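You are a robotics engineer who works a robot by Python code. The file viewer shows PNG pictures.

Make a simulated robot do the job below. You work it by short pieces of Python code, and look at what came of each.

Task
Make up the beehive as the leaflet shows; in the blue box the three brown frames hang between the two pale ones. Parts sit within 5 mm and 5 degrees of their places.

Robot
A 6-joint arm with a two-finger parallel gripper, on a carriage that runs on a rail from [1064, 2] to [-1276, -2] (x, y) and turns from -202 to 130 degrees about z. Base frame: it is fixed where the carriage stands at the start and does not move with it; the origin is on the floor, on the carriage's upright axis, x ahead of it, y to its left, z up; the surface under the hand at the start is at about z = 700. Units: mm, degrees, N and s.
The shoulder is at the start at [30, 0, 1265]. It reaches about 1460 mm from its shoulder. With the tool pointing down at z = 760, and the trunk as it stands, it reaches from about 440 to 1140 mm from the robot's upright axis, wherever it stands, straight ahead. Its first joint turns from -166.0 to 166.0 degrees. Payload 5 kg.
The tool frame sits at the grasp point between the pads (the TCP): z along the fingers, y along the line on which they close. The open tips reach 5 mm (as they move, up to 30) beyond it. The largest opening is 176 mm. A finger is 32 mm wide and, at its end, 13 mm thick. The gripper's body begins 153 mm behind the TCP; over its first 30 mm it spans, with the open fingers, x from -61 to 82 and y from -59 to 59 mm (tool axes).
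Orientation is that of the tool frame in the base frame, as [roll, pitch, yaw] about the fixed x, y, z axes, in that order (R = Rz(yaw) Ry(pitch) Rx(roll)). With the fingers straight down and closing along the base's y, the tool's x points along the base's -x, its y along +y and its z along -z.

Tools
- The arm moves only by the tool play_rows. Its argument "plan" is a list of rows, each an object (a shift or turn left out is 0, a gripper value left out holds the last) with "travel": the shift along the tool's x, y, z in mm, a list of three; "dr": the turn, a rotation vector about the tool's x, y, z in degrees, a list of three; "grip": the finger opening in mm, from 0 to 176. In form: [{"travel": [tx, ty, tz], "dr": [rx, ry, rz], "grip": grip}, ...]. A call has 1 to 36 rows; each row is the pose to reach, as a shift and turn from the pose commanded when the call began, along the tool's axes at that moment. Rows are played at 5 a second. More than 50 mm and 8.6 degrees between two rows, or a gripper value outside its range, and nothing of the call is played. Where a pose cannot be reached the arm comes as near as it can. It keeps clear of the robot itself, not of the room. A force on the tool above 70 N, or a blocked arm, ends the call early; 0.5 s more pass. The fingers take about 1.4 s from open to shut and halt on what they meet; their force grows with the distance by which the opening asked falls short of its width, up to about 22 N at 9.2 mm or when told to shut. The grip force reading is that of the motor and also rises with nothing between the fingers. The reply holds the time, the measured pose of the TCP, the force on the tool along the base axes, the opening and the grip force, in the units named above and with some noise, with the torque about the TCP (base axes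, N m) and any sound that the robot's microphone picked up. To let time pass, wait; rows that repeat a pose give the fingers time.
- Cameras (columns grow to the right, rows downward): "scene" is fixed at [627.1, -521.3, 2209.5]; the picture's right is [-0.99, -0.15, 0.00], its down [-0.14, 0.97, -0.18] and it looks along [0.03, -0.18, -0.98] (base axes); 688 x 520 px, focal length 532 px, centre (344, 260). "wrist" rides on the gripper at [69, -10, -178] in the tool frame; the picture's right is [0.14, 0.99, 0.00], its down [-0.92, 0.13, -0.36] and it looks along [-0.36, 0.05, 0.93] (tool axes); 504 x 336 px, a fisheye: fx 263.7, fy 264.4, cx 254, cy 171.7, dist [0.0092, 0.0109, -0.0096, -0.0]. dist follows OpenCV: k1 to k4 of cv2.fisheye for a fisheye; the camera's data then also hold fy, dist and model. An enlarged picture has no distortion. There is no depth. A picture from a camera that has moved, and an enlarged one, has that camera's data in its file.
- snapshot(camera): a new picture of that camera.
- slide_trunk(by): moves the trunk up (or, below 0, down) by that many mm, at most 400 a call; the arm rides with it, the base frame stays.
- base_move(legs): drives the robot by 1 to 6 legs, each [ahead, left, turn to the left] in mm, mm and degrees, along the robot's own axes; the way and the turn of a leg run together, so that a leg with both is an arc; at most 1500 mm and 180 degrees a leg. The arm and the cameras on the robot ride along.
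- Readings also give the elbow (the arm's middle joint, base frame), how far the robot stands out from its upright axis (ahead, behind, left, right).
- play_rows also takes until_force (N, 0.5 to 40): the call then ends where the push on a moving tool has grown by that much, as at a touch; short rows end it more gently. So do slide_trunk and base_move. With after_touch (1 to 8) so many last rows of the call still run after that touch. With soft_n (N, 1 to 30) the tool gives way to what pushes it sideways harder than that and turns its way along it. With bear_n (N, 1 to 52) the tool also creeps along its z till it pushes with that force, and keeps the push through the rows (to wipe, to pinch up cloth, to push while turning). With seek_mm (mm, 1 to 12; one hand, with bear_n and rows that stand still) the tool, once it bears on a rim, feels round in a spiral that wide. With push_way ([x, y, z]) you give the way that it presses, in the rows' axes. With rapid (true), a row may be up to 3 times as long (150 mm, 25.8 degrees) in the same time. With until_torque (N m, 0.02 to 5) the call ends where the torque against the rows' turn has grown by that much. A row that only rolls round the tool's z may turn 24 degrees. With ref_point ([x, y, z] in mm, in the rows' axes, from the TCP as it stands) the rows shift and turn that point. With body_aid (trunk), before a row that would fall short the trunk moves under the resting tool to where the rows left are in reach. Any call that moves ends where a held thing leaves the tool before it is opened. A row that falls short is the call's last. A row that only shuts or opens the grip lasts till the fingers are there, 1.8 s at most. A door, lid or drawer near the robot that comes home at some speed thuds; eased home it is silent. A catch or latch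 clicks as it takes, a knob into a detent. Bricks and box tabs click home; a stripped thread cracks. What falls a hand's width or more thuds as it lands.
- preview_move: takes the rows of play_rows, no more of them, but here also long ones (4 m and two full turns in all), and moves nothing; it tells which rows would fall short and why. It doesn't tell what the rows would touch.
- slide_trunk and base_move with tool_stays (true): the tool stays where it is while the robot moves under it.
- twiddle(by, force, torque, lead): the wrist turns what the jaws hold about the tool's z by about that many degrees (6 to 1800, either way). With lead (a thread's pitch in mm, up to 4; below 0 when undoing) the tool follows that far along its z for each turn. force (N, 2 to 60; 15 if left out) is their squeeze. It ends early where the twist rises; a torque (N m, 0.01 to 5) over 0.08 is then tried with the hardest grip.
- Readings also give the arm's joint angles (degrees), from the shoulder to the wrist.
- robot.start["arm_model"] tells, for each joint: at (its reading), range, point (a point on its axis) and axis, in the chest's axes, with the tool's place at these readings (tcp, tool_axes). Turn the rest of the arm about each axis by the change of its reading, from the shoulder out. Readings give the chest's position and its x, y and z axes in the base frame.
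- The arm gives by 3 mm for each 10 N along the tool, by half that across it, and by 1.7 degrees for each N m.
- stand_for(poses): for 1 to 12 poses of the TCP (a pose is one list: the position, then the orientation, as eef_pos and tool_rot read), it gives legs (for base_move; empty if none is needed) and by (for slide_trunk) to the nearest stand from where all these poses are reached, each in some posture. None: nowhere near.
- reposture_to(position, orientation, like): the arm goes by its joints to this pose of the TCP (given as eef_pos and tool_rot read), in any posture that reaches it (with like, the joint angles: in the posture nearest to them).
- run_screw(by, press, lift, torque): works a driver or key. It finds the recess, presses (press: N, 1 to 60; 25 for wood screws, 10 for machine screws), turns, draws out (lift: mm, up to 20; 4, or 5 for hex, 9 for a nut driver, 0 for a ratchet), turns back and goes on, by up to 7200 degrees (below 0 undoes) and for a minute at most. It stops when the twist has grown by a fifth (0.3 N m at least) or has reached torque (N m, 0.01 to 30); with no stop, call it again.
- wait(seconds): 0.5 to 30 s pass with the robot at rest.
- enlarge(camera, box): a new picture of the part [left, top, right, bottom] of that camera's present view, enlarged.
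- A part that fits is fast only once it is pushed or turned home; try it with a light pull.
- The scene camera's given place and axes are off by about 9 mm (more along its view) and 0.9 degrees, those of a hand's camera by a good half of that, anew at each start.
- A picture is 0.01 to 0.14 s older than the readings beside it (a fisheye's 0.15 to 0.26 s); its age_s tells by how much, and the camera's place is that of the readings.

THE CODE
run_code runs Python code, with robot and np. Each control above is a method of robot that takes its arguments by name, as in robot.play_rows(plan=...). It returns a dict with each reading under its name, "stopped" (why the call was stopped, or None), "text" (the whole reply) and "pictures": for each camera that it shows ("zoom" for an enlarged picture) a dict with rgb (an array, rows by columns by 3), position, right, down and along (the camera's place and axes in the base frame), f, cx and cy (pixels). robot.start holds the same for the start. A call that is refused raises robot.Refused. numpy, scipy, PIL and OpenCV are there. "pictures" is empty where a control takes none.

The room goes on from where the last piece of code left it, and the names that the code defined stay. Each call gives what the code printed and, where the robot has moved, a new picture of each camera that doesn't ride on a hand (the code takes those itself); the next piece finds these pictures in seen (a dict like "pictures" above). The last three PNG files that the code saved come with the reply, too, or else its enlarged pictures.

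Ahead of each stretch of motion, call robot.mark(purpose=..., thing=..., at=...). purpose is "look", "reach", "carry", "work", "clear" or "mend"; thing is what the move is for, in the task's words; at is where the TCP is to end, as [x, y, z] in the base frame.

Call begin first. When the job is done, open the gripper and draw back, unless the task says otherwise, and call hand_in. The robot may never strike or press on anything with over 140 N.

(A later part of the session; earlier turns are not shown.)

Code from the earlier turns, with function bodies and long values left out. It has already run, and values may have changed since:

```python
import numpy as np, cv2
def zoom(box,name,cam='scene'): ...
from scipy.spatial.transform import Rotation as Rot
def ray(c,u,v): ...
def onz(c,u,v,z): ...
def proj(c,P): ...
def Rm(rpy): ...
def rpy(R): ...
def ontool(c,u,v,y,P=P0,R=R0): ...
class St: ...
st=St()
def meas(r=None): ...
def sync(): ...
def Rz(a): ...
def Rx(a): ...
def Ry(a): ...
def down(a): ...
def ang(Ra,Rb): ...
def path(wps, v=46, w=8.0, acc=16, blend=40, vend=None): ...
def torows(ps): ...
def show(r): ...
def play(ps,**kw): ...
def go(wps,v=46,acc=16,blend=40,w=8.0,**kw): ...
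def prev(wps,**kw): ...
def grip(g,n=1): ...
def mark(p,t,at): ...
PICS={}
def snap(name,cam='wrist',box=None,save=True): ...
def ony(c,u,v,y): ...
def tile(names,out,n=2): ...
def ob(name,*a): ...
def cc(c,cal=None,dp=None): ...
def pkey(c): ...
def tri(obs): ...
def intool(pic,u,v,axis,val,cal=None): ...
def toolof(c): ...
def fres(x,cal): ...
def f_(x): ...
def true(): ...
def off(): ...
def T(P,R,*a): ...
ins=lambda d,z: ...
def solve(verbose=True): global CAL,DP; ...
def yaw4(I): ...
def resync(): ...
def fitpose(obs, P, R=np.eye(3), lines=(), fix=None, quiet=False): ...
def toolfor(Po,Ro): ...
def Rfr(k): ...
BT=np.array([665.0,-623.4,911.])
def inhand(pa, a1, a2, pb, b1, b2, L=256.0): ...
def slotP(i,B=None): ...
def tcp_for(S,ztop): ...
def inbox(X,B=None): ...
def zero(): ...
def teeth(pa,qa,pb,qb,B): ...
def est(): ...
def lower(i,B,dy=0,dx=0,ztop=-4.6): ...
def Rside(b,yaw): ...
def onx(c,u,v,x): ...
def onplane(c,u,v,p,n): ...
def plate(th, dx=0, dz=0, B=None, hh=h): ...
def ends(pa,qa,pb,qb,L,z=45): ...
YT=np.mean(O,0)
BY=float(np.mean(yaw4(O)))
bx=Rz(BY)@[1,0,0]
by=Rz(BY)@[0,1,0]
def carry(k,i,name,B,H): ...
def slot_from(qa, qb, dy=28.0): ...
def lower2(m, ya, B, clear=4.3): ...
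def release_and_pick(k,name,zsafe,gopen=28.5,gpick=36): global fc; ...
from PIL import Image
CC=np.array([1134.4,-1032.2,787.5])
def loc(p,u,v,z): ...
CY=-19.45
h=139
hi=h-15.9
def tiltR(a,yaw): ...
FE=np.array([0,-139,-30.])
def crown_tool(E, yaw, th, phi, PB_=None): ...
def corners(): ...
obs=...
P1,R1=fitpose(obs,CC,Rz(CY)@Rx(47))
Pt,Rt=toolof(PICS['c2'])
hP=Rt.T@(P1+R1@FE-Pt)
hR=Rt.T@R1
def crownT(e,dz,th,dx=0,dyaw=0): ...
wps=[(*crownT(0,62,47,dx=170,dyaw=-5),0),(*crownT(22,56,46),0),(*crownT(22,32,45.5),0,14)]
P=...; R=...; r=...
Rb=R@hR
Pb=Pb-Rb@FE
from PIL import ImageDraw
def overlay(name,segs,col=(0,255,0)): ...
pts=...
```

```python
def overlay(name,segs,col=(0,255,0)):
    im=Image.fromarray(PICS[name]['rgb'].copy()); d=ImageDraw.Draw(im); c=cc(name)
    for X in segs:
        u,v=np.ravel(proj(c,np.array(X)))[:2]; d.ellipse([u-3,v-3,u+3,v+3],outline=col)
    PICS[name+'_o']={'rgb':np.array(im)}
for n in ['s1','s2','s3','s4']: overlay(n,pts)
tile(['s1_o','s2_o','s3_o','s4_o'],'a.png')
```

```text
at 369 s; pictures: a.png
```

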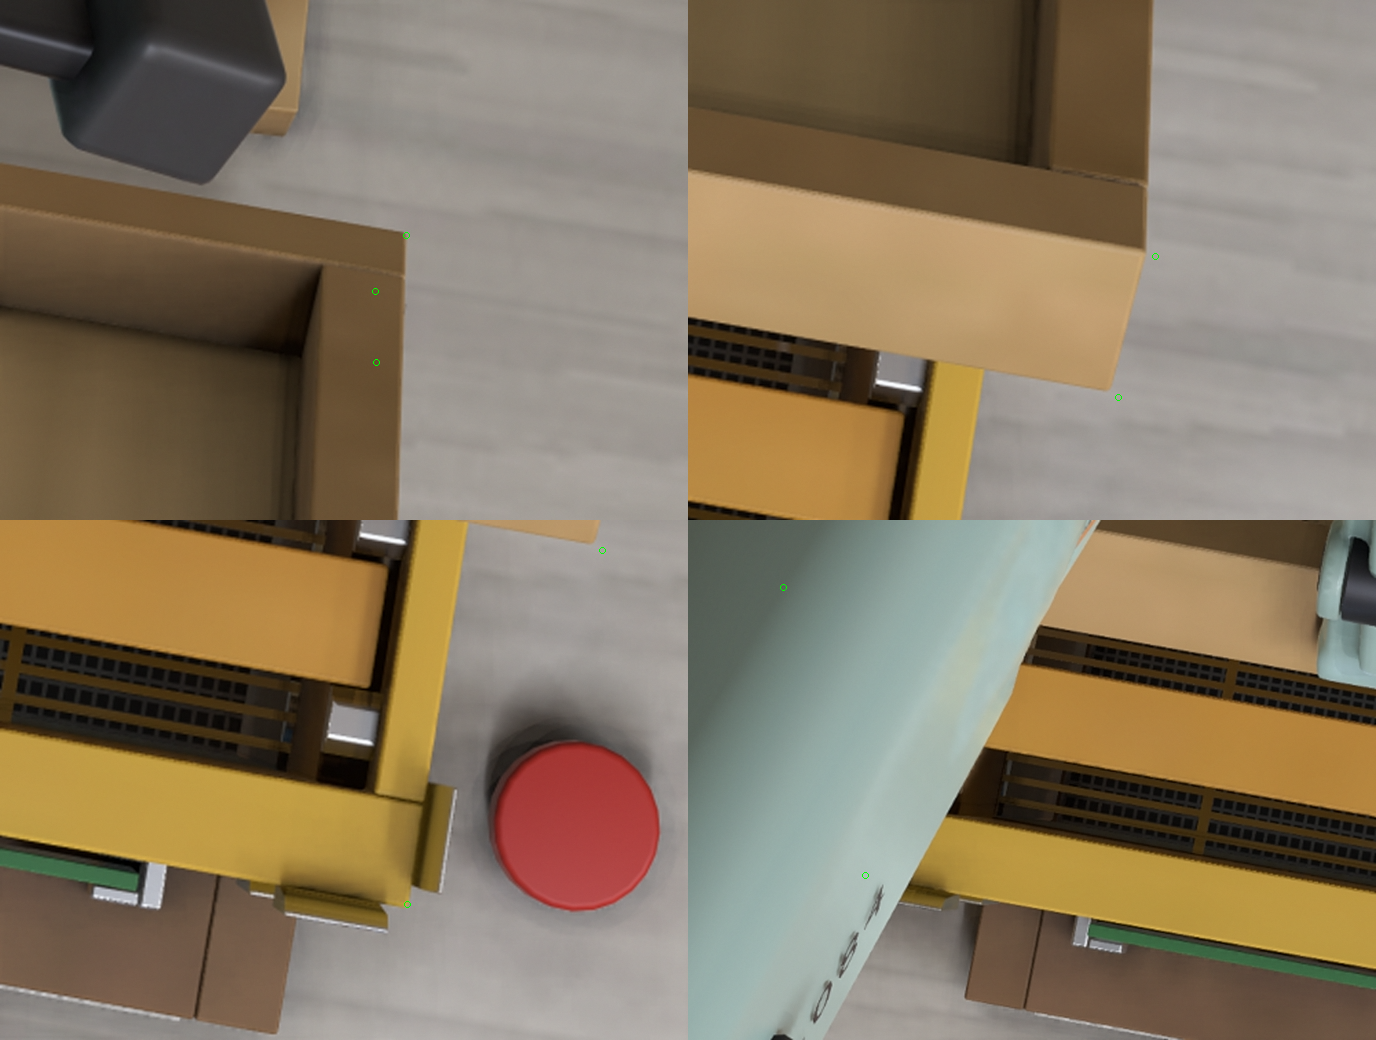

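```python
mark('carry','crown board',crownT(0.5,0,0)[0])
r=go([(*crownT(21,14,45.5),0),(*crownT(21,1.0,45.3),0,3)],v=6,blend=4,until_force=4)
P,R=off(); print('E',inbox(P+R@hP,YT))
snap('s1','scene',box=[375,232,435,277],save=False)
if inbox(P+R@hP,YT)[2]<4:
    wps=[(*crownT(e,0.3,th),0) for e,th in [(18.5,40),(15.5,34),(12.5,28),(9.5,22),(6.5,16),(4.2,11),(2.8,7)]]
    r=go(wps,v=18,acc=5,blend=10)
    P,R=off(); print('E',inbox(P+R@hP,YT))
snap('s2','scene',box=[368,238,428,283],save=False); snap('s3','scene',box=[353,347,413,392],save=False); snap('s4','scene',box=[272,226,332,271],save=False)
tile(['s1','s2','s3','s4'],'a.png'); snap('c_w')
```

```text
t 371.6 stop: None | P [ 665.2 -580.  1240.7] rpy [143.0, 0.1, 179.4] | F [-0.2, 0.8, -3.0] T [0.21, 0.09, -0.02] | g 17.6 21.4
   meas-cmd [-1.2 -1.4  0.8] [ 0.1 -0.2  0.1] J [104.9, 40.1, 0.0, 96.0, -8.9, 80.1, -100.4]
   > joints allow a turn about the tool's z of: [270.0, -70.0]
true [ 664.4 -580.2 1239.8] [143.    0.  179.4] cmd-true [2.  1.6 0.1] [-0.1  0.1 -0.1]
E [  -1.  -120.1    0.5]
t 375.3 stop: None | P [ 667.  -494.7 1088.9] rpy [-179.1, 0.3, 179.4] | F [0.6, 0.0, -2.5] T [0.26, 0.03, -0.02] | g 17.6 21.1
   meas-cmd [-0.2 -0.4 -0.7] [ 0.5 -0.3  0.2] J [112.9, 32.3, 0.0, 134.6, 2.8, 12.4, -115.4]
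   > joints allow a turn about the tool's z of: [290.0, -60.0]
true [ 666.4 -495.6 1089.5] [-179.1    0.2  179.3] cmd-true [0.8 1.3 0.1] [-0.6  0.2 -0.1]
E [  -0.2 -137.8   -2.4]
at 375 s; pictures: scene, a.png, c_w.png
```

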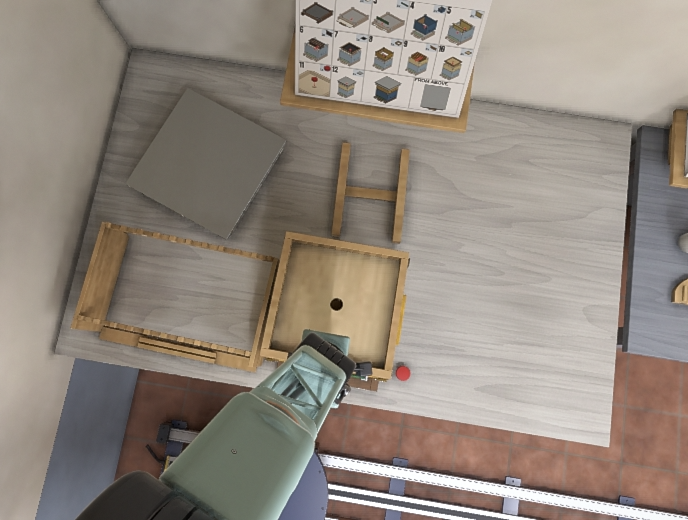

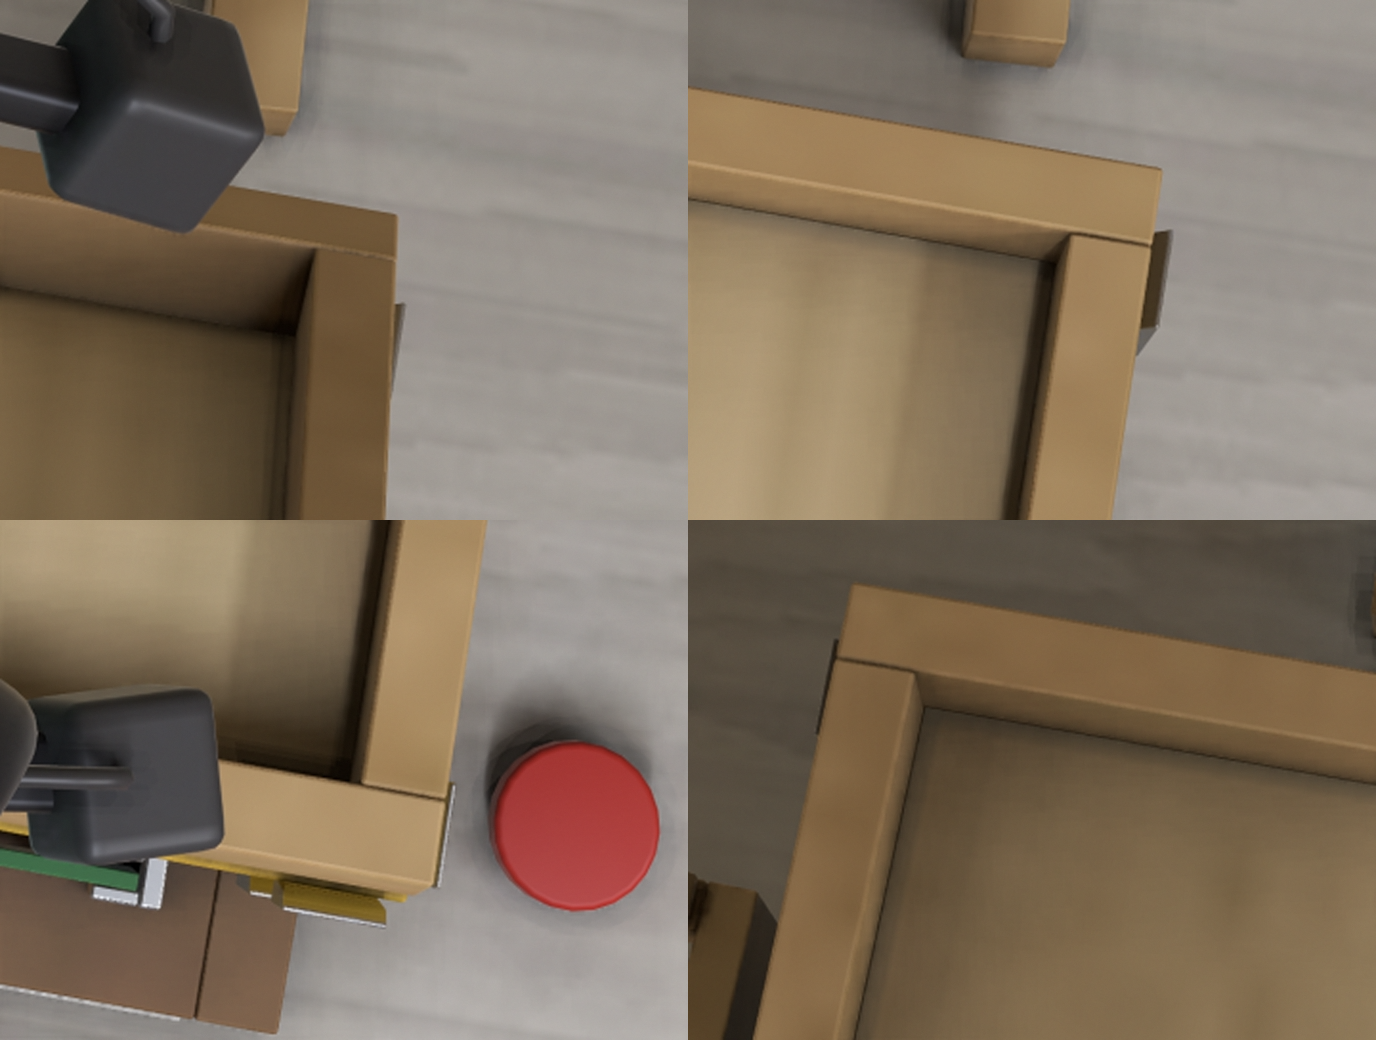

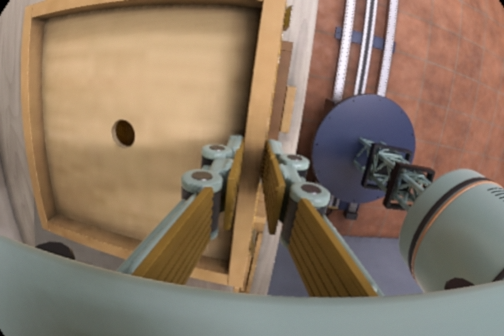

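```python
for n,q in [('s2',(1161-688,169)),('s4',(854-688,585-520))]: print(inbox(onz(cc(n),*q,YT[2]+29.8),YT))
print(inbox(onz(cc('s3'),434,884-520,YT[2]+63.5),YT), inbox(onz(cc('s3'),424,896-520,YT[2]+34),YT))
print('tab',inbox(onz(cc('s3'),385,926-520,YT[2]+23),YT),inbox(onz(cc('s3'),455,785-520,YT[2]+23),YT),inbox(onz(cc('s2'),1171-688,231,YT[2]+23),YT),inbox(onz(cc('s4'),833-688,642-520,YT[2]+23),YT))
```

```text
[-138.9 -145.1   29.8]
[ 141.3 -144.9   29.8]
[-138.3  133.8   63.5] [-139.6  137.    34. ]
tab [-134.3  144.    23. ] [-143.3  116.    23. ] [-143.4 -134.7   23. ] [ 144.2 -134.3   23. ]
at 375 s; pictures: none, as the robot has not moved
```

```python
corners()
snap('c6',box=[265,0,325,60],save=False); tile(['c1','c2','c6','c3c','c4'],'a.png',3)
```

```text
at 375 s; pictures: a.png
```

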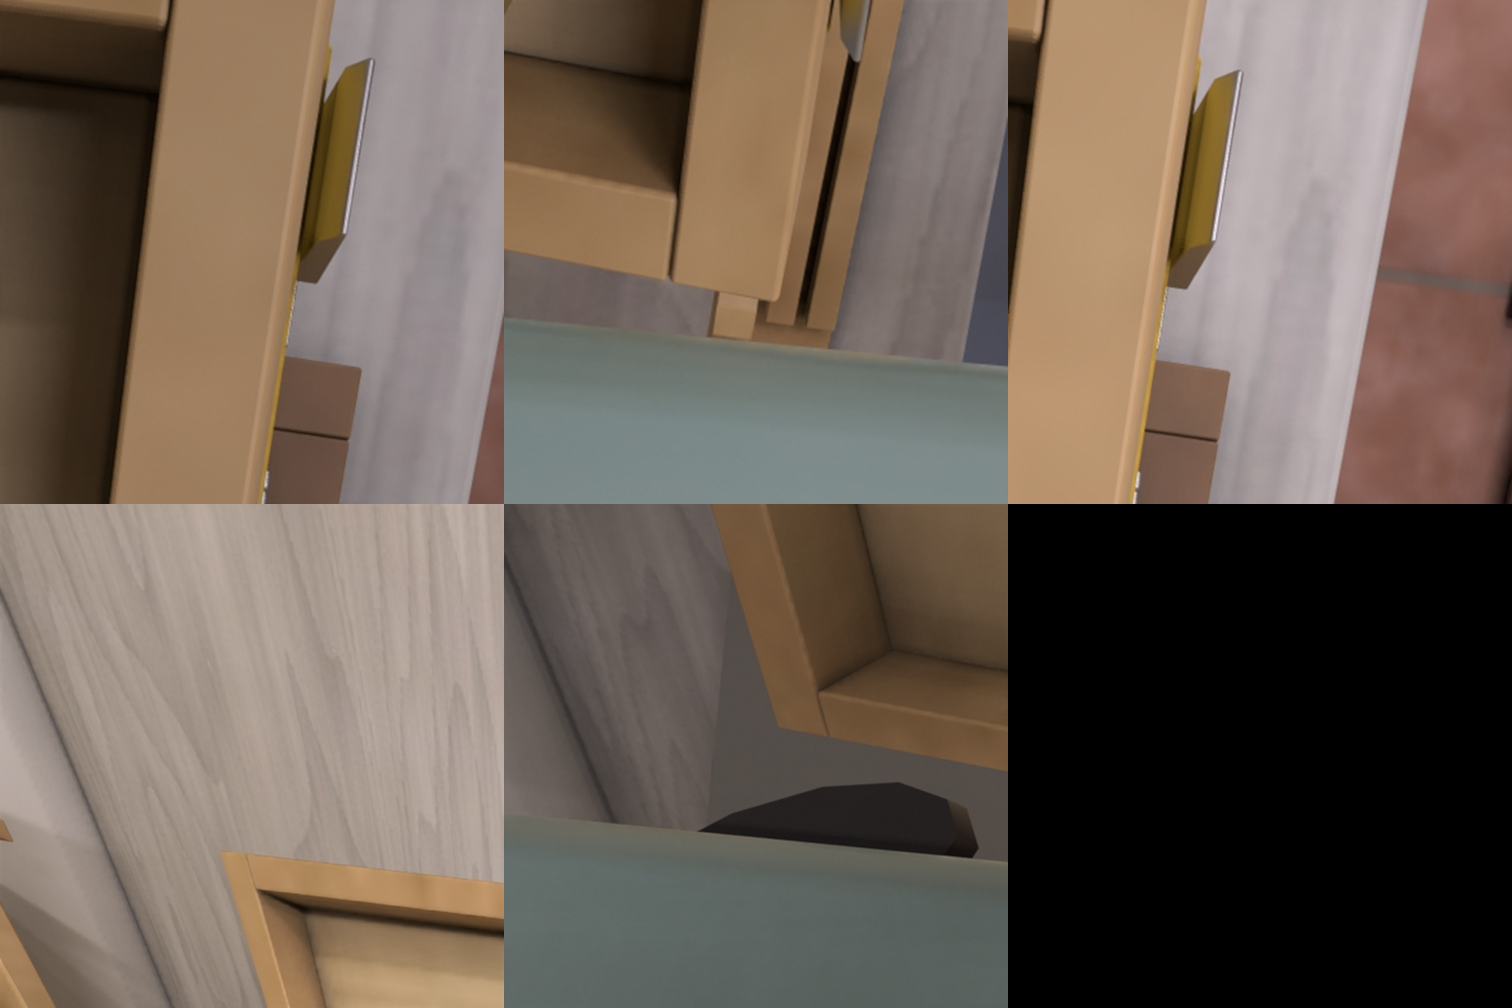

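```python
for h in (139,140):
    hi=h-16
    obs=[('c1',167,31,(-hi,hi,0)),('c2',778-504,302,(h,h,0)),('c2',677-504,195,(hi,hi,0)),('c3c',221,853-504,(-h,-h,0)),('c4',779-504,727-504,(h,-h,0)),('c4',818-504,692-504,(hi,-hi,0))]
    P1,R1=fitpose(obs,YT,Rz(BY)@Rx(7))
    for s in [(-h,h),(h,h),(-h,-h),(h,-h)]: print(s,inbox(P1+R1@[*s,-30],YT))
print('tab wrist',inbox(onz(cc('c1'),372,58,YT[2]+23),YT),inbox(onz(cc('c1'),347,234,YT[2]+23),YT),inbox(onz(cc('c1'),331,46,YT[2]),YT),inbox(onz(cc('c2'),857-504,60,YT[2]+23),YT))
```

```text
fit [ 664.4 -627.6 1065.8] [ 5.6  0.  -0.6] res [0.6 0.1 0.1 0.7 0.4 0.2] []
(-139, 139) [-139.6  137.4   33. ]
(139, 139) [138.4 137.3  32.8]
(-139, -139) [-139.7 -139.3    6. ]
(139, -139) [ 138.3 -139.4    5.8]
fit [ 664.9 -628.6 1064.2] [ 5.6  0.1 -0.6] res [0.5 0.1 0.1 0.6 0.4 0.1] []
(-140, 140) [-140.   137.4   31.5]
(140, 140) [140.  137.3  31.3]
(-140, -140) [-140.1 -141.3    4.3]
(140, -140) [ 139.9 -141.4    4.1]
tab wrist [-134.9  144.    23. ] [-115.9  144.4   23. ] [-141.9  140.3    0. ] [127.9 143.5  23. ]
at 375 s; pictures: none, as the robot has not moved
```

```python
zero(); p=st.P.copy(); print(p)
tgt=np.array([666.9,-491.0,1052.5])
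r=go([([666.9,-492.6,1075],None,0),([666.9,-491.2,1062],down(BY),0),(tgt,down(BY),0,2.5)],v=5,blend=4,until_force=7)
P,R=off()
snap('s1','scene',box=[254,333,314,378],save=False);snap('s2','scene',box=[368,238,428,283],save=False); snap('s3','scene',box=[353,347,413,392],save=False); snap('s4','scene',box=[272,226,332,271],save=False)
tile(['s4','s2','s1','s3'],'b.png')
corners()
```

```text
[ 667.2 -494.3 1089.6]
t 377.4 stop: stopped in row 8: the force on the tool changed by as much as was asked; the commanded pose now lies on the row's line, as far along as the tool got | P [ 666.1 -493.2 1063.5] rpy [179.9, 0.1, 179.4] | F [0.0, -0.7, -3.0] T [0.03, 0.09, -0.07] | g 16.1 21.7
   meas-cmd [ -1.1   1.1 -26.1] [ 1.5 -0.1  0.2] J [112.7, 35.0, 0.0, 134.7, 0.3, 10.5, -112.9]
   > joints allow a turn about the tool's z of: [280.0, -60.0]
   > stopped in row 8: the force on the tool changed by as much as was asked; the commanded pose now lies on the row's line, as far along as the tool got
true [ 666.5 -493.8 1062.8] [179.9   0.1 179.4] cmd-true [-0.4  0.6  0.7] [-0. -0.  0.]
at 377 s; pictures: scene, b.png, a.png
```

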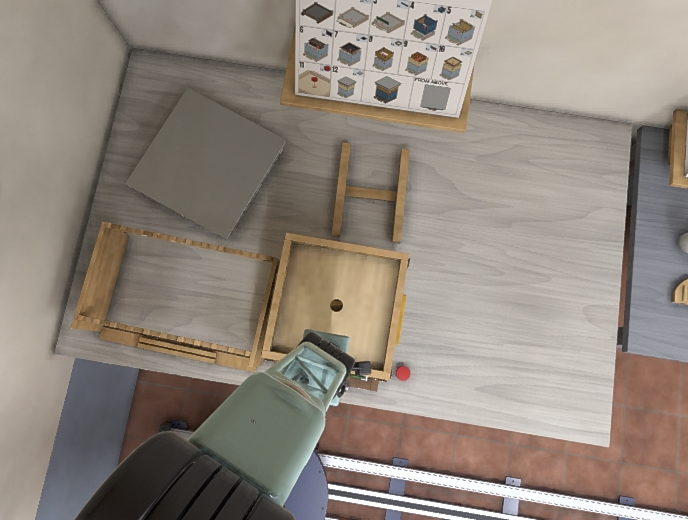

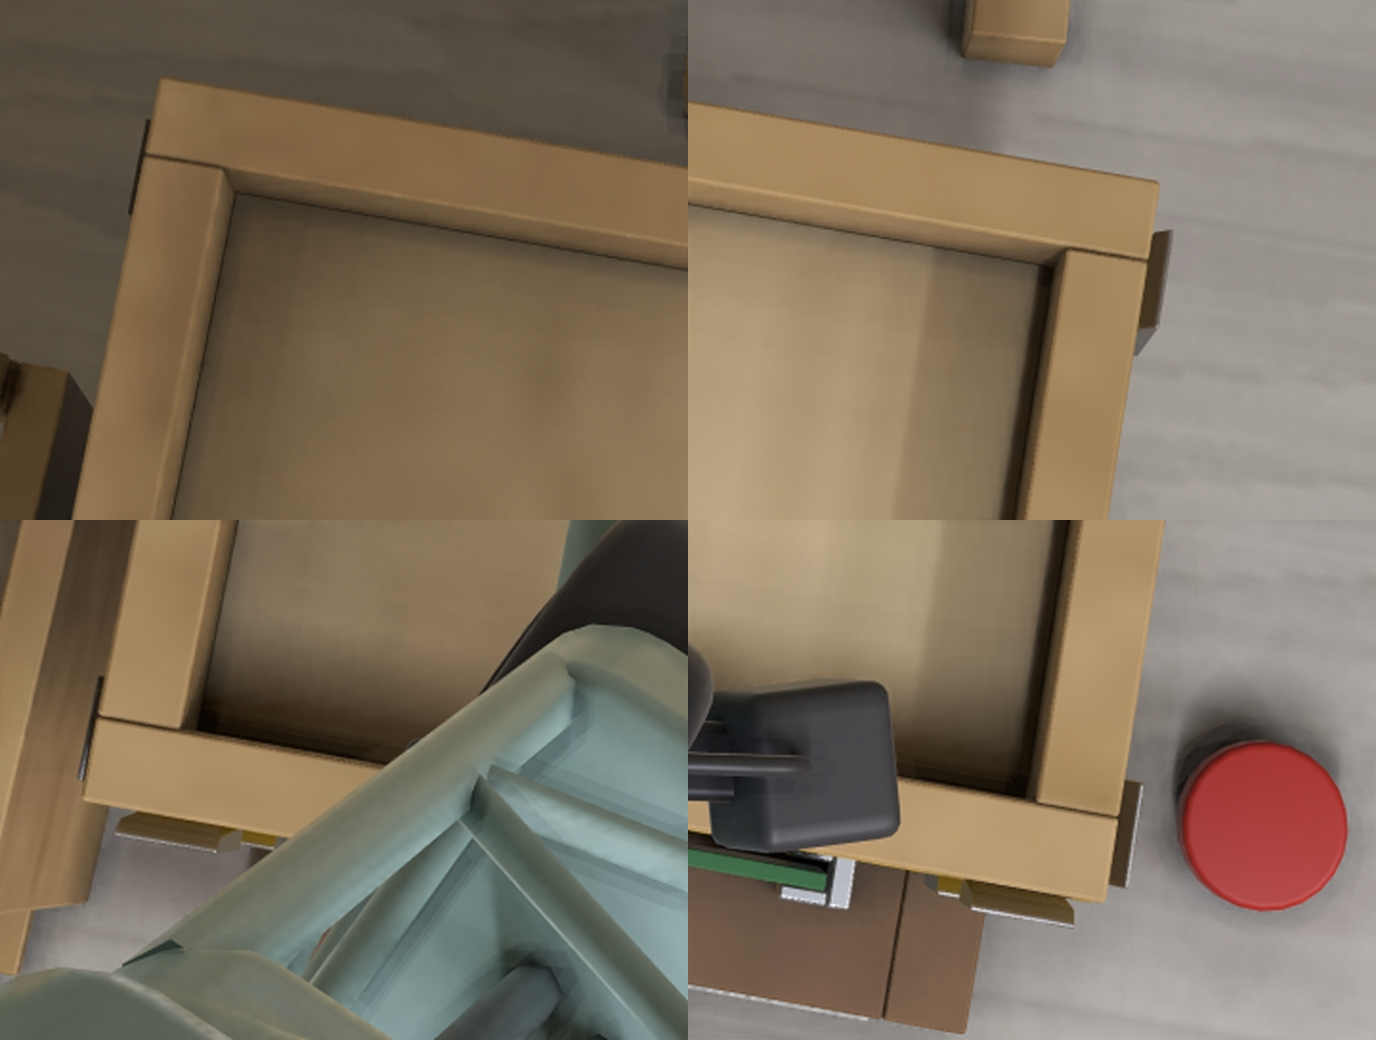

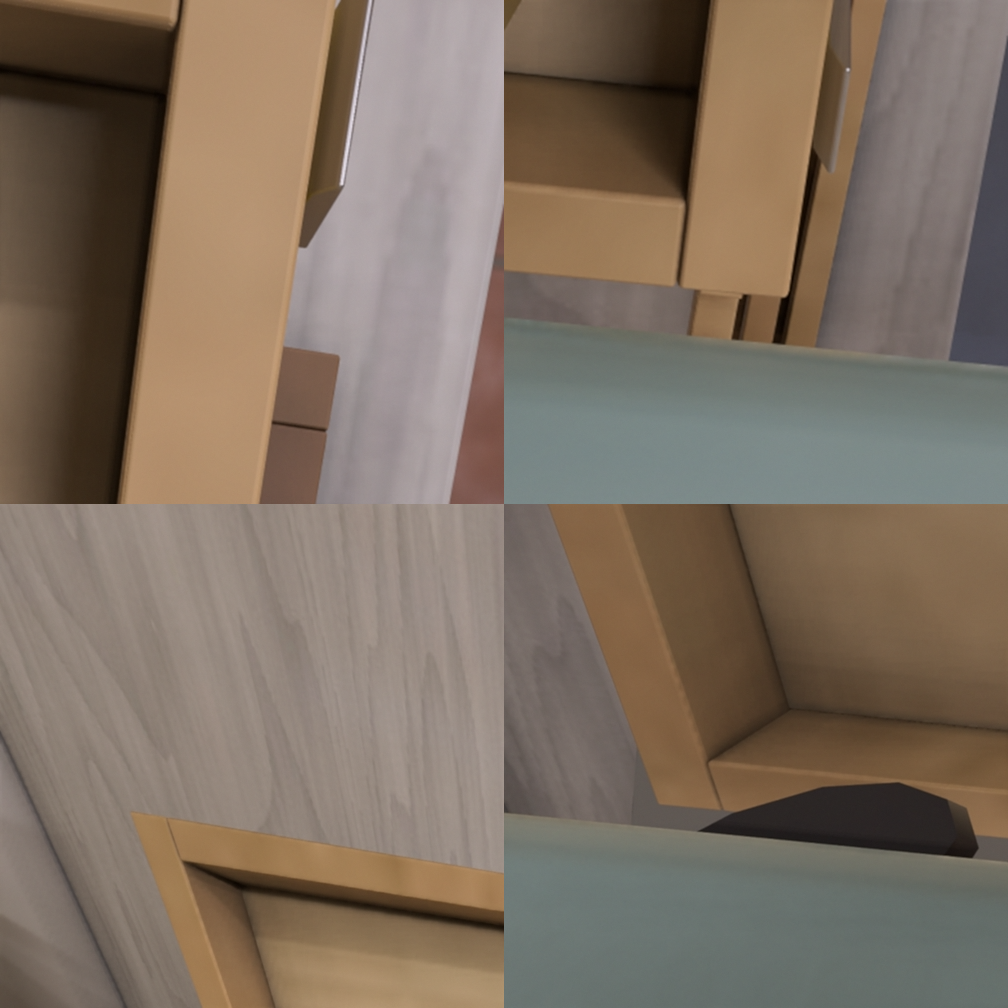

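```python
h=140; hi=h-16
obs=[('c1',177,32,(-hi,hi,0)),('c2',788-504,297,(h,h,0)),('c2',688-504,200,(hi,hi,0)),('c3c',131,813-504,(-h,-h,0)),('c4',660-504,804-504,(h,-h,0)),('c4',709-504,760-504,(hi,-hi,0))]
P1,R1=fitpose(obs,YT,Rz(BY)); print(inbox(P1,YT))
sc=[('s4',162,78),('s2',1159-688,181),('s1',82,800-520),('s3',1106-688,901-520)]
for z in (30,36):
    X=[inbox(onz(cc(n),u,v,YT[2]+z),YT) for n,u,v in sc]; print(z,X,np.linalg.norm(X[0]-X[1]),np.linalg.norm(X[1]-X[3]))
a=onz(cc('s3'),973-688,909-520,YT[2]+23); b=onz(cc('s1'),220,851-520,YT[2]+23); print('tab inner ends',inbox(a,YT),inbox(b,YT))
for z in (18,23,28,33):
    print(z,inbox(onz(cc('c1'),344,185,YT[2]+z),YT),inbox(onz(cc('c2'),850-504,68,YT[2]+z),YT),inbox(onz(cc('c2'),834-504,172,YT[2]+z),YT))
```

```text
fit [ 665.1 -625.8 1050.1] [-0.1  0.1 -0.5] res [0.2 0.1 0.1 0.4 0.2 0.1] []
[ 0.1 -2.1 33.6]
30 [array([ 141.5, -142.2,   30. ]), array([-138.9, -142.6,   30. ]), array([141.8, 138.4,  30. ]), array([-139.1,  138.2,   30. ])] 280.4247349494594 280.8542880068267
36 [array([ 140.7, -140.9,   36. ]), array([-138.3, -141.4,   36. ]), array([141. , 138.2,  36. ]), array([-138.5,  138. ,   36. ])] 278.98639363236873 279.41374344646505
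tab inner ends [-115.3  144.2   23. ] [115.2 143.4  23. ]
18 [-116.5  143.4   18. ] [111.3 143.2  18. ] [130.6 143.3  18. ]
23 [-115.4  142.9   23. ] [107.1 142.6  23. ] [126.  142.7  23. ]
28 [-114.3  142.3   28. ] [102.9 142.1  28. ] [121.3 142.2  28. ]
33 [-113.2  141.8   33. ] [ 98.7 141.6  33. ] [116.7 141.7  33. ]
at 377 s; pictures: none, as the robot has not moved
```

```python
resync()
mark('clear','crown board',st.P+[0,0,45])
grip(28)
PL=np.array([460.9,-499.7,721.]); Rpl=Ry(-15)@down(0)
mark('reach','red plug',PL-19*Rpl[:,2])
p=st.P.copy()
wps=[(p+[0,0,16],None,28,14),(p+[0,0,52],None,30),([452,-496,1112],Ry(-10)@down(0),46),([428,-499.7,900],Rpl,58),(PL-72*Rpl[:,2],Rpl,58)]
prev(wps,v=46,acc=12,blend=36)
r=go(wps,v=46,acc=12,blend=36)
P,R=off()
snap('p_w'); snap('hv','scene',box=[255,215,425,395])
```

```text
t 377.9 stop: None | P [ 666.1 -493.2 1063.6] rpy [179.9, 0.1, 179.4] | F [0.4, 0.5, 0.1] T [0.01, -0.01, 0.0] | g 27.5 0.1
   meas-cmd [-0.4  0.6  0.8] [-0. -0.  0.] J [112.6, 35.0, 0.0, 134.6, 0.2, 10.5, -112.7]
   > mean force: [-0.24, -0.37, -0.68]
   > joints allow a turn about the tool's z of: [280.0, -60.0]
every row is in reach
t 381.8 stop: None | P [ 443.6 -499.   792.6] rpy [179.6, 15.2, 179.9] | F [0.5, 0.6, 0.7] T [0.03, 0.0, -0.01] | g 57.6 0.2
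   meas-cmd [1.3 0.7 2.1] [ 0.4 -0.2  0. ] J [135.7, 65.6, 0.0, 106.0, 28.4, 22.1, -163.7]
   > joints allow a turn about the tool's z of: [330.0, -10.0]
true [ 443.7 -497.8  792.5] [179.8  15.1 179.9] cmd-true [-1.4 -1.9 -2. ] [-0.2  0.1  0. ]
at 382 s; pictures: scene, p_w.png, hv.png
```

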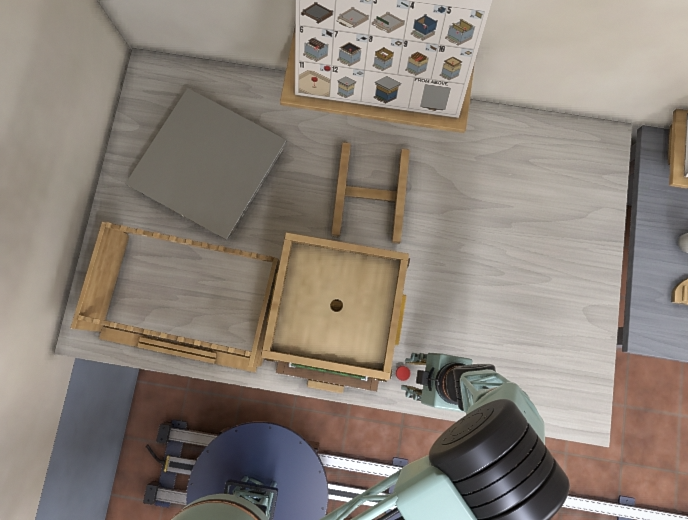

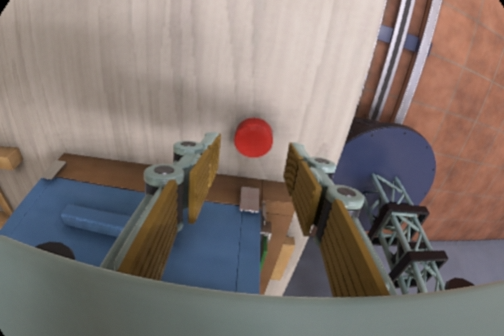

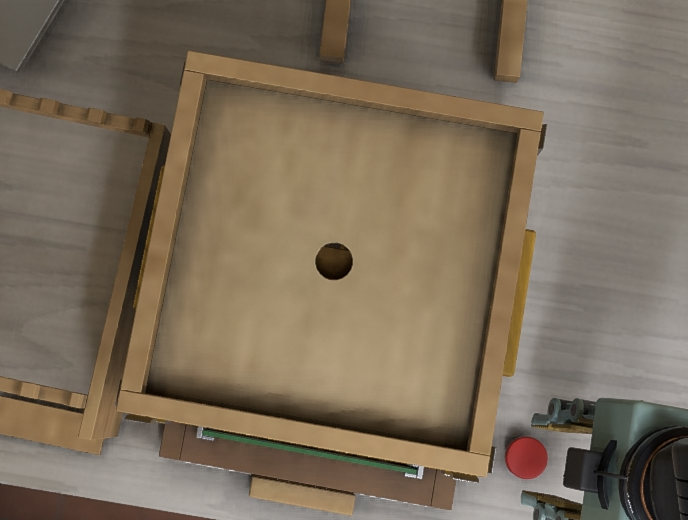

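```python
snap('p1',box=[222,105,286,169],save=False); snap('p2',box=[225,172,285,232],save=False); snap('p3',box=[25,145,115,235],save=False); snap('p4','scene',box=[388,358,418,388],save=False)
tile(['p1','p2','p3','p4'],'a.png'); print(BT, PICS['p4']['rgb'].shape)
```

```text
[ 665.  -623.4  910.5] (520, 688, 3)
at 382 s; pictures: a.png
```

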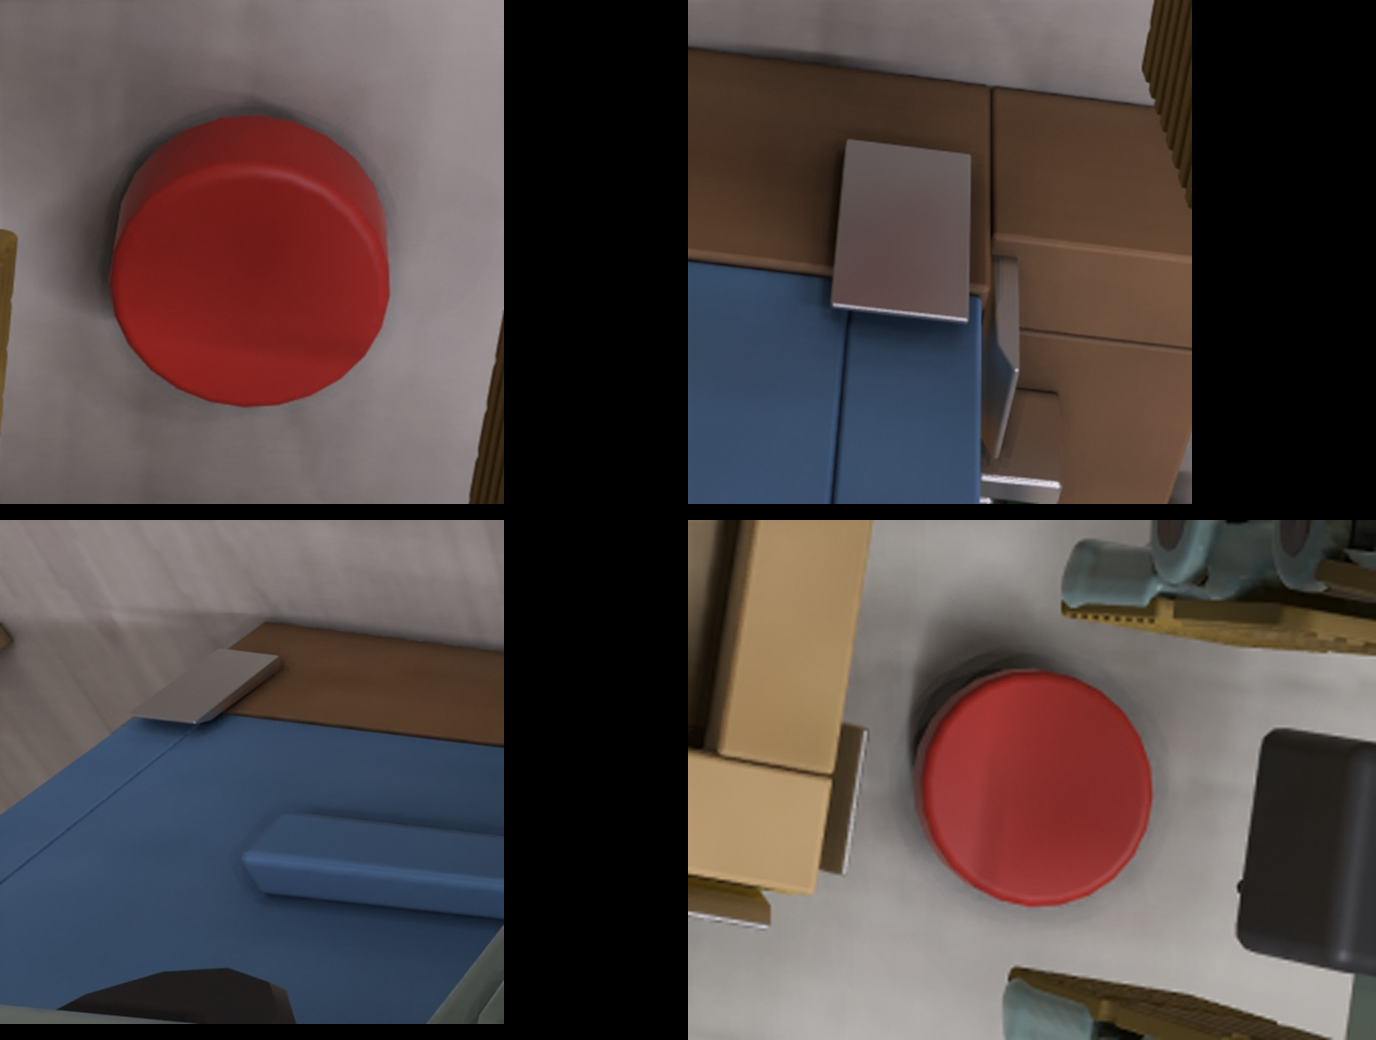

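```python
c=cc('p1')
print('tri',tri([('p1',250,283),('p4',1037-688,789-520)]))
for z in (718,722,726):
    a,b,t,bt=[onz(c,*q,z) for q in [(111,272),(390,288),(256,163),(245,406)]]; print(z,(a+b)/2,(t+bt)/2,np.linalg.norm(a-b),np.linalg.norm(t-bt),'scene',onz(cc('p4'),349,269,z),np.linalg.norm(onz(cc('p4'),349,152,z)-onz(cc('p4'),349,386,z)))
t=onz(c,256,163,722); print('head bottom',onx(c,258,116,t[0]))
c=cc('p2'); print('seam',onx(c,800-688,272,526.3),'tab tip',onx(c,900-688,313,521.8),'tab root',onx(c,908-688,147,521.8),'table',onx(c,900-688,77,526))
c=cc('p3'); print('handle',onx(c,400,822-520,510),onx(c,400,868-520,510),onx(c,400,908-520,524.5))
```

```text
tri [ 461.3 -497.8  720.7]
718 [ 462.3 -497.3  718. ] [ 463.9 -497.1  718. ] 40.06552566476127 40.00083958980629 scene [ 461.  -498.1  718. ] 39.47358818212452
722 [ 460.  -497.4  722. ] [ 461.6 -497.3  722. ] 39.38708691767845 39.323496186885784 scene [ 461.4 -498.2  722. ] 39.368204709422315
726 [ 457.7 -497.6  726. ] [ 459.3 -497.4  726. ] 38.70864817059562 38.64615278396523 scene [ 461.9 -498.2  726. ] 39.26282123672011
head bottom [ 442.  -499.1  707.1]
seam [ 526.3 -507.9  749.1] tab tip [ 521.8 -492.9  759.9] tab root [ 521.8 -493.3  722.6] table [ 526.  -495.1  699.2]
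handle [ 510.  -648.8  799.1] [ 510.  -639.9  814.3] [ 524.5 -643.   816.1]
at 382 s; pictures: none, as the robot has not moved
```

```python
zero()
Gp=np.array([454.6,-498.3,738.6])
mark('reach','red plug',Gp)
r=go([(Gp-18*Rpl[:,2],Rpl,52),(Gp,Rpl,50,5)],v=12,blend=4,until_force=6)
P,R=off()
if not r['stopped']:
    grip(0); P,R=off()
    snap('p1',box=[215,105,295,185],save=False)
    HO=onz(cc('hv'),334.5,261.5,YT[2]+8); print('hole',HO, inbox(HO,YT))
    pin=R.T@(np.array([461.3,P[1],706.])-P); print('head bottom in tool',pin)
    if 37<st.r['grip_width']<42:
        zero(); Tz=HO+[0,0,3]-Rpl@pin
        mark('carry','red plug',Tz)
        p=st.P.copy()
        wps=[(p+[-2,0,25],None,0,16),([440,-502,900],None,0),([452,-520,1135],None,0),(Tz+[-8,4,82],None,0),(Tz+[0,0,62],None,0,20)]
        prev(wps,v=46,acc=12,blend=40)
        r=go(wps,v=46,acc=12,blend=40); P,R=off()
        snap('p2',box=[215,105,295,185],save=False); snap('p3',box=[200,130,300,230],save=False); tile(['p1','p2','p3'],'a.png',3); snap('p_w')
```

```text
t 385.1 stop: None | P [ 456.1 -495.   737.1] rpy [-179.9, 15.0, -179.9] | F [0.7, -0.2, -0.1] T [-0.03, -0.01, 0.01] | g 57.2 1.0
   meas-cmd [ 1.5  3.3 -1.5] [-0.1 -0.   0.1] J [135.3, 70.1, 0.0, 105.1, 34.3, 18.8, -169.7]
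   > joints allow a turn about the tool's z of: [340.0, 0.0]
true [ 454.5 -494.2  738.1] [-179.9   15.   180. ] cmd-true [ 0.1 -4.1  0.5] [0.1 0.  0. ]
t 385.7 stop: None | P [ 456.  -495.   737.1] rpy [-179.9, 15.0, -179.9] | F [0.0, 0.1, -0.2] T [0.0, 0.01, 0.03] | g 39.2 22.0
   meas-cmd [ 1.4  3.3 -1.5] [-0.1 -0.   0.1] J [135.3, 70.1, 0.0, 105.1, 34.3, 18.8, -169.7]
   > mean force: [0.21, -0.32, 0.2]
   > joints allow a turn about the tool's z of: [340.0, 0.0]
true [ 454.5 -494.2  738. ] [-180.   15.  180.] cmd-true [ 0.1 -4.1  0.6] [0. 0. 0.]
hole [ 666.1 -625.6 1024.5] [ 1.1 -2.   8. ]
head bottom in tool [ 1.7  0.  32.6]
every row is in reach
t 389.8 stop: None | P [ 659.2 -624.5 1123. ] rpy [180.0, 15.2, 179.9] | F [0.2, 0.9, 0.9] T [-0.05, 0.01, -0.04] | g 39.2 21.6
   meas-cmd [-0.1  1.2  1.5] [-0.  -0.2 -0.1] J [115.5, 37.4, 0.0, 113.8, 22.5, 37.9, -134.8]
   > joints allow a turn about the tool's z of: [300.0, -30.0]
true [ 659.4 -624.3 1121.7] [180.   15.2 179.8] cmd-true [-0.1 -1.4 -0.3] [-0.   0.2  0.2]
at 390 s; pictures: scene, a.png, p_w.png
```

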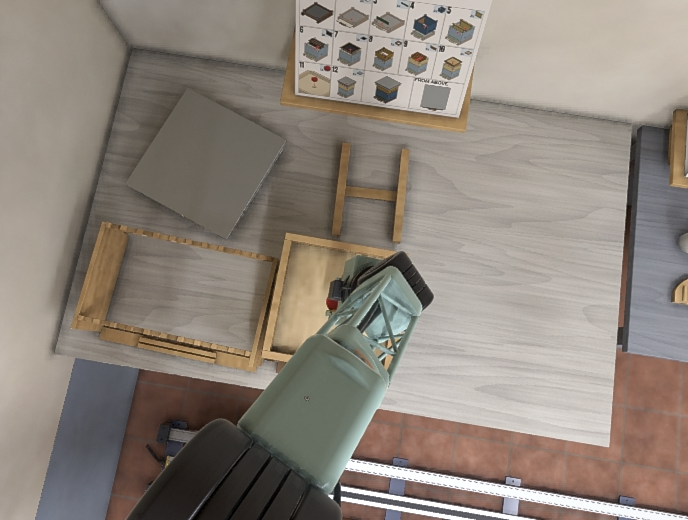

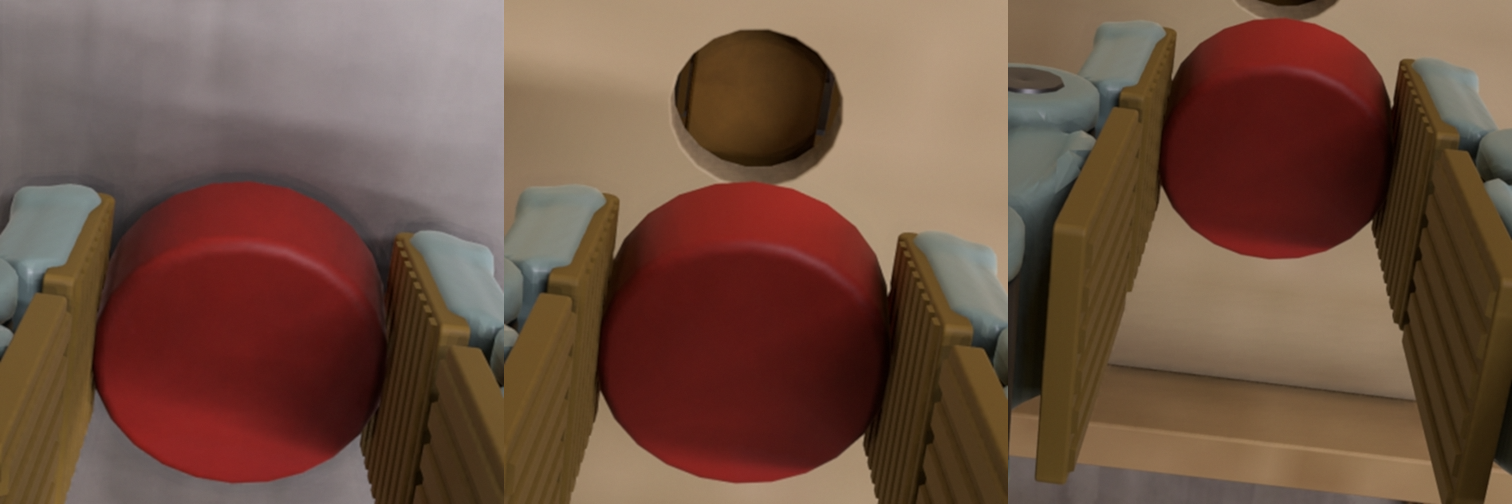

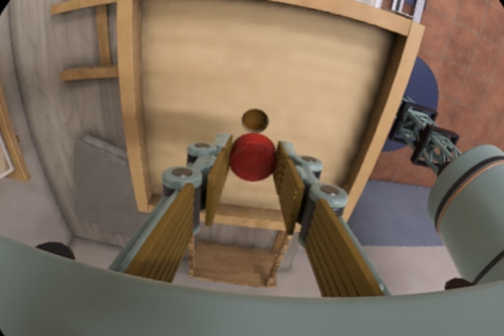

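```python
c=cc('p2'); Pt,Rt=toolof(PICS['p2']); print(Pt)
print('hole tri',tri([('p2',253.5,106),('hv',334.5,261.5)]))
for z in (1024.5,1027,1030):
    a,b,t,bt=[onz(c,*q,z) for q in [(167,102),(339,111),(257,29),(250,183)]]; print(z,(a+b)/2,(t+bt)/2,np.linalg.norm(a-b),np.linalg.norm(t-bt))
for dz in (-17.3,-19):
    z=Pt[2]+dz; a,b,t,bt=[onz(c,*q,z) for q in [(95,348),(386,366),(248,240),(234,483)]]; print(dz,(a+b)/2,(t+bt)/2,np.linalg.norm(a-b),np.linalg.norm(t-bt))
snap('q1',box=[110,190,170,250],save=False); snap('q2',box=[305,195,365,255],save=False); snap('q3',box=[375,0,445,60],save=False); tile(['q1','q2','q3'],'a.png',3)
```

```text
[ 659.4 -624.3 1121.7]
hole tri [ 665.9 -625.1 1026.6]
1024.5 [ 666.9 -624.8 1024.5] [ 667.3 -624.7 1024.5] 29.97656306167503 29.16599657246029
1027 [ 665.7 -624.9 1027. ] [ 666.1 -624.7 1027. ] 29.687007152784517 28.884270257510327
1030 [ 664.3 -624.9 1030. ] [ 664.6 -624.8 1030. ] 29.33954006211612 28.546198679570182
-17.3 [ 665.4 -624.2 1104.4] [ 667.1 -624.  1104.4] 38.96856002694926 39.550278135196216
-19 [ 666.5 -624.1 1102.7] [ 668.3 -623.9 1102.7] 39.338908138079574 39.92615475963191
at 390 s; pictures: a.png
```

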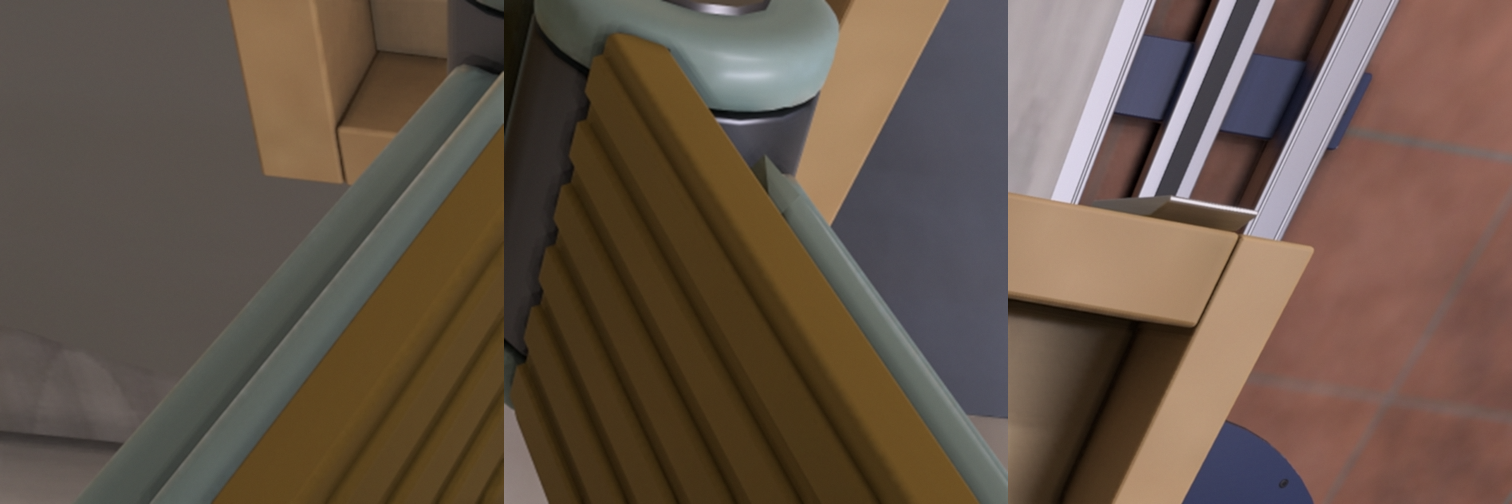

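```python
zero(); Tz=np.array([659.1,-625.5,1058.6])
r=go([(Tz+[0,0,14],Rpl,0)],v=16,acc=8)
P,R=off(); st.oR=np.eye(3); st.oP=st.oP*np.array([0.6,0.6,0])
r=go([T(Tz+[0,0.3,-4],Rpl,0)],v=2.5,until_force=8)
P,R=off()
snap('p2',box=[215,105,295,185])
```

```text
t 391.1 stop: None | P [ 659.1 -622.9 1070.6] rpy [180.0, 15.2, 179.9] | F [-0.4, -0.6, -0.8] T [0.02, -0.03, -0.01] | g 39.2 21.9
   meas-cmd [ 0.   2.6 -2. ] [-0.  -0.2 -0.1] J [115.6, 41.3, 0.0, 114.5, 25.0, 33.6, -138.1]
   > joints allow a turn about the tool's z of: [310.0, -30.0]
true [ 657.8 -622.6 1073.5] [179.8  15.2 179.9] cmd-true [ 1.3 -2.9 -0.9] [-0.2  0.2  0.1]
t 392.7 stop: stopped in row 6: the force on the tool changed by as much as was asked; the commanded pose now lies on the row's line, as far along as the tool got | P [ 660.  -624.4 1062.7] rpy [180.0, 15.2, 179.9] | F [0.3, -0.5, -0.2] T [0.01, 0.0, 0.01] | g 39.2 21.3
   meas-cmd [ 0.9  1.1 -9.9] [-0.  -0.2 -0.1] J [115.5, 42.0, 0.0, 114.4, 25.5, 33.1, -138.5]
   > joints allow a turn about the tool's z of: [310.0, -30.0]
   > stopped in row 6: the force on the tool changed by as much as was asked; the commanded pose now lies on the row's line, as far along as the tool got
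true [ 659.4 -624.5 1063.3] [179.9  15.2 179.8] cmd-true [ 0.6  0.1 -0.6] [-0.1 -0.   0. ]
at 393 s; pictures: scene, p2.png
```

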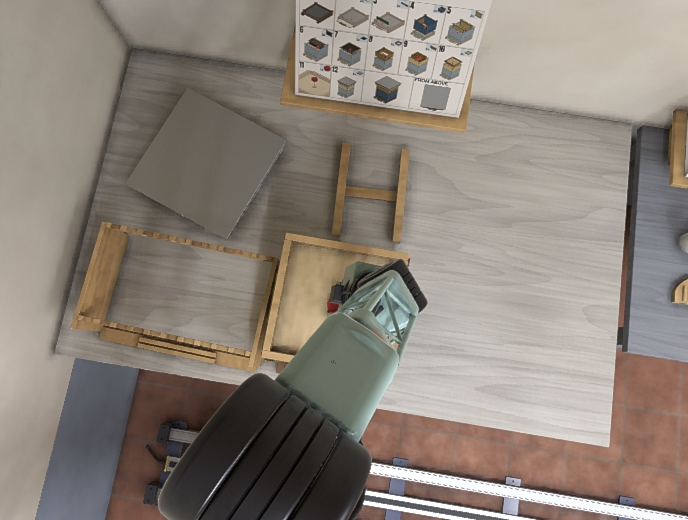

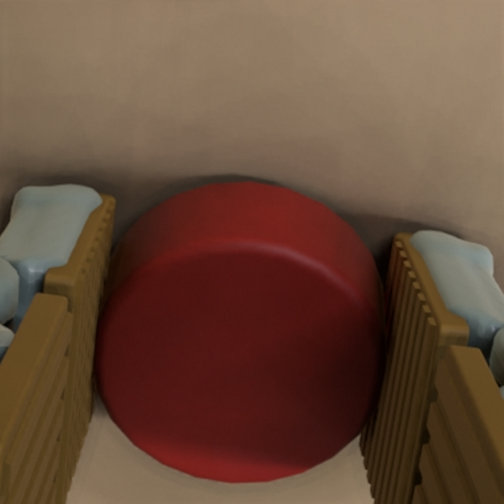

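```python
snap('p_w')
snap('s1','scene',box=[316,285,356,325])
```

```text
at 393 s; pictures: p_w.png, s1.png
```

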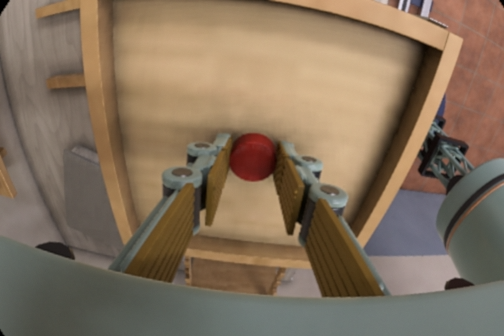

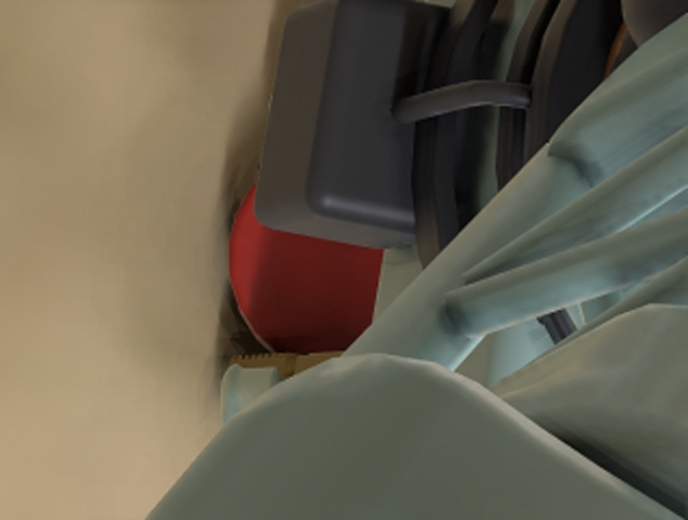

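```python
snap('q1',box=[405,15,475,85],save=False); snap('q2',box=[72,60,132,120],save=False); snap('q3',box=[95,190,155,250],save=False); snap('q4',box=[335,190,395,250],save=False); snap('q5',box=[220,220,280,280],save=False); snap('q6',box=[265,0,325,60],save=False)
tile(['q1','q2','q3','q4','q5','q6'],'a.png',3)
```

```text
at 393 s; pictures: a.png
```

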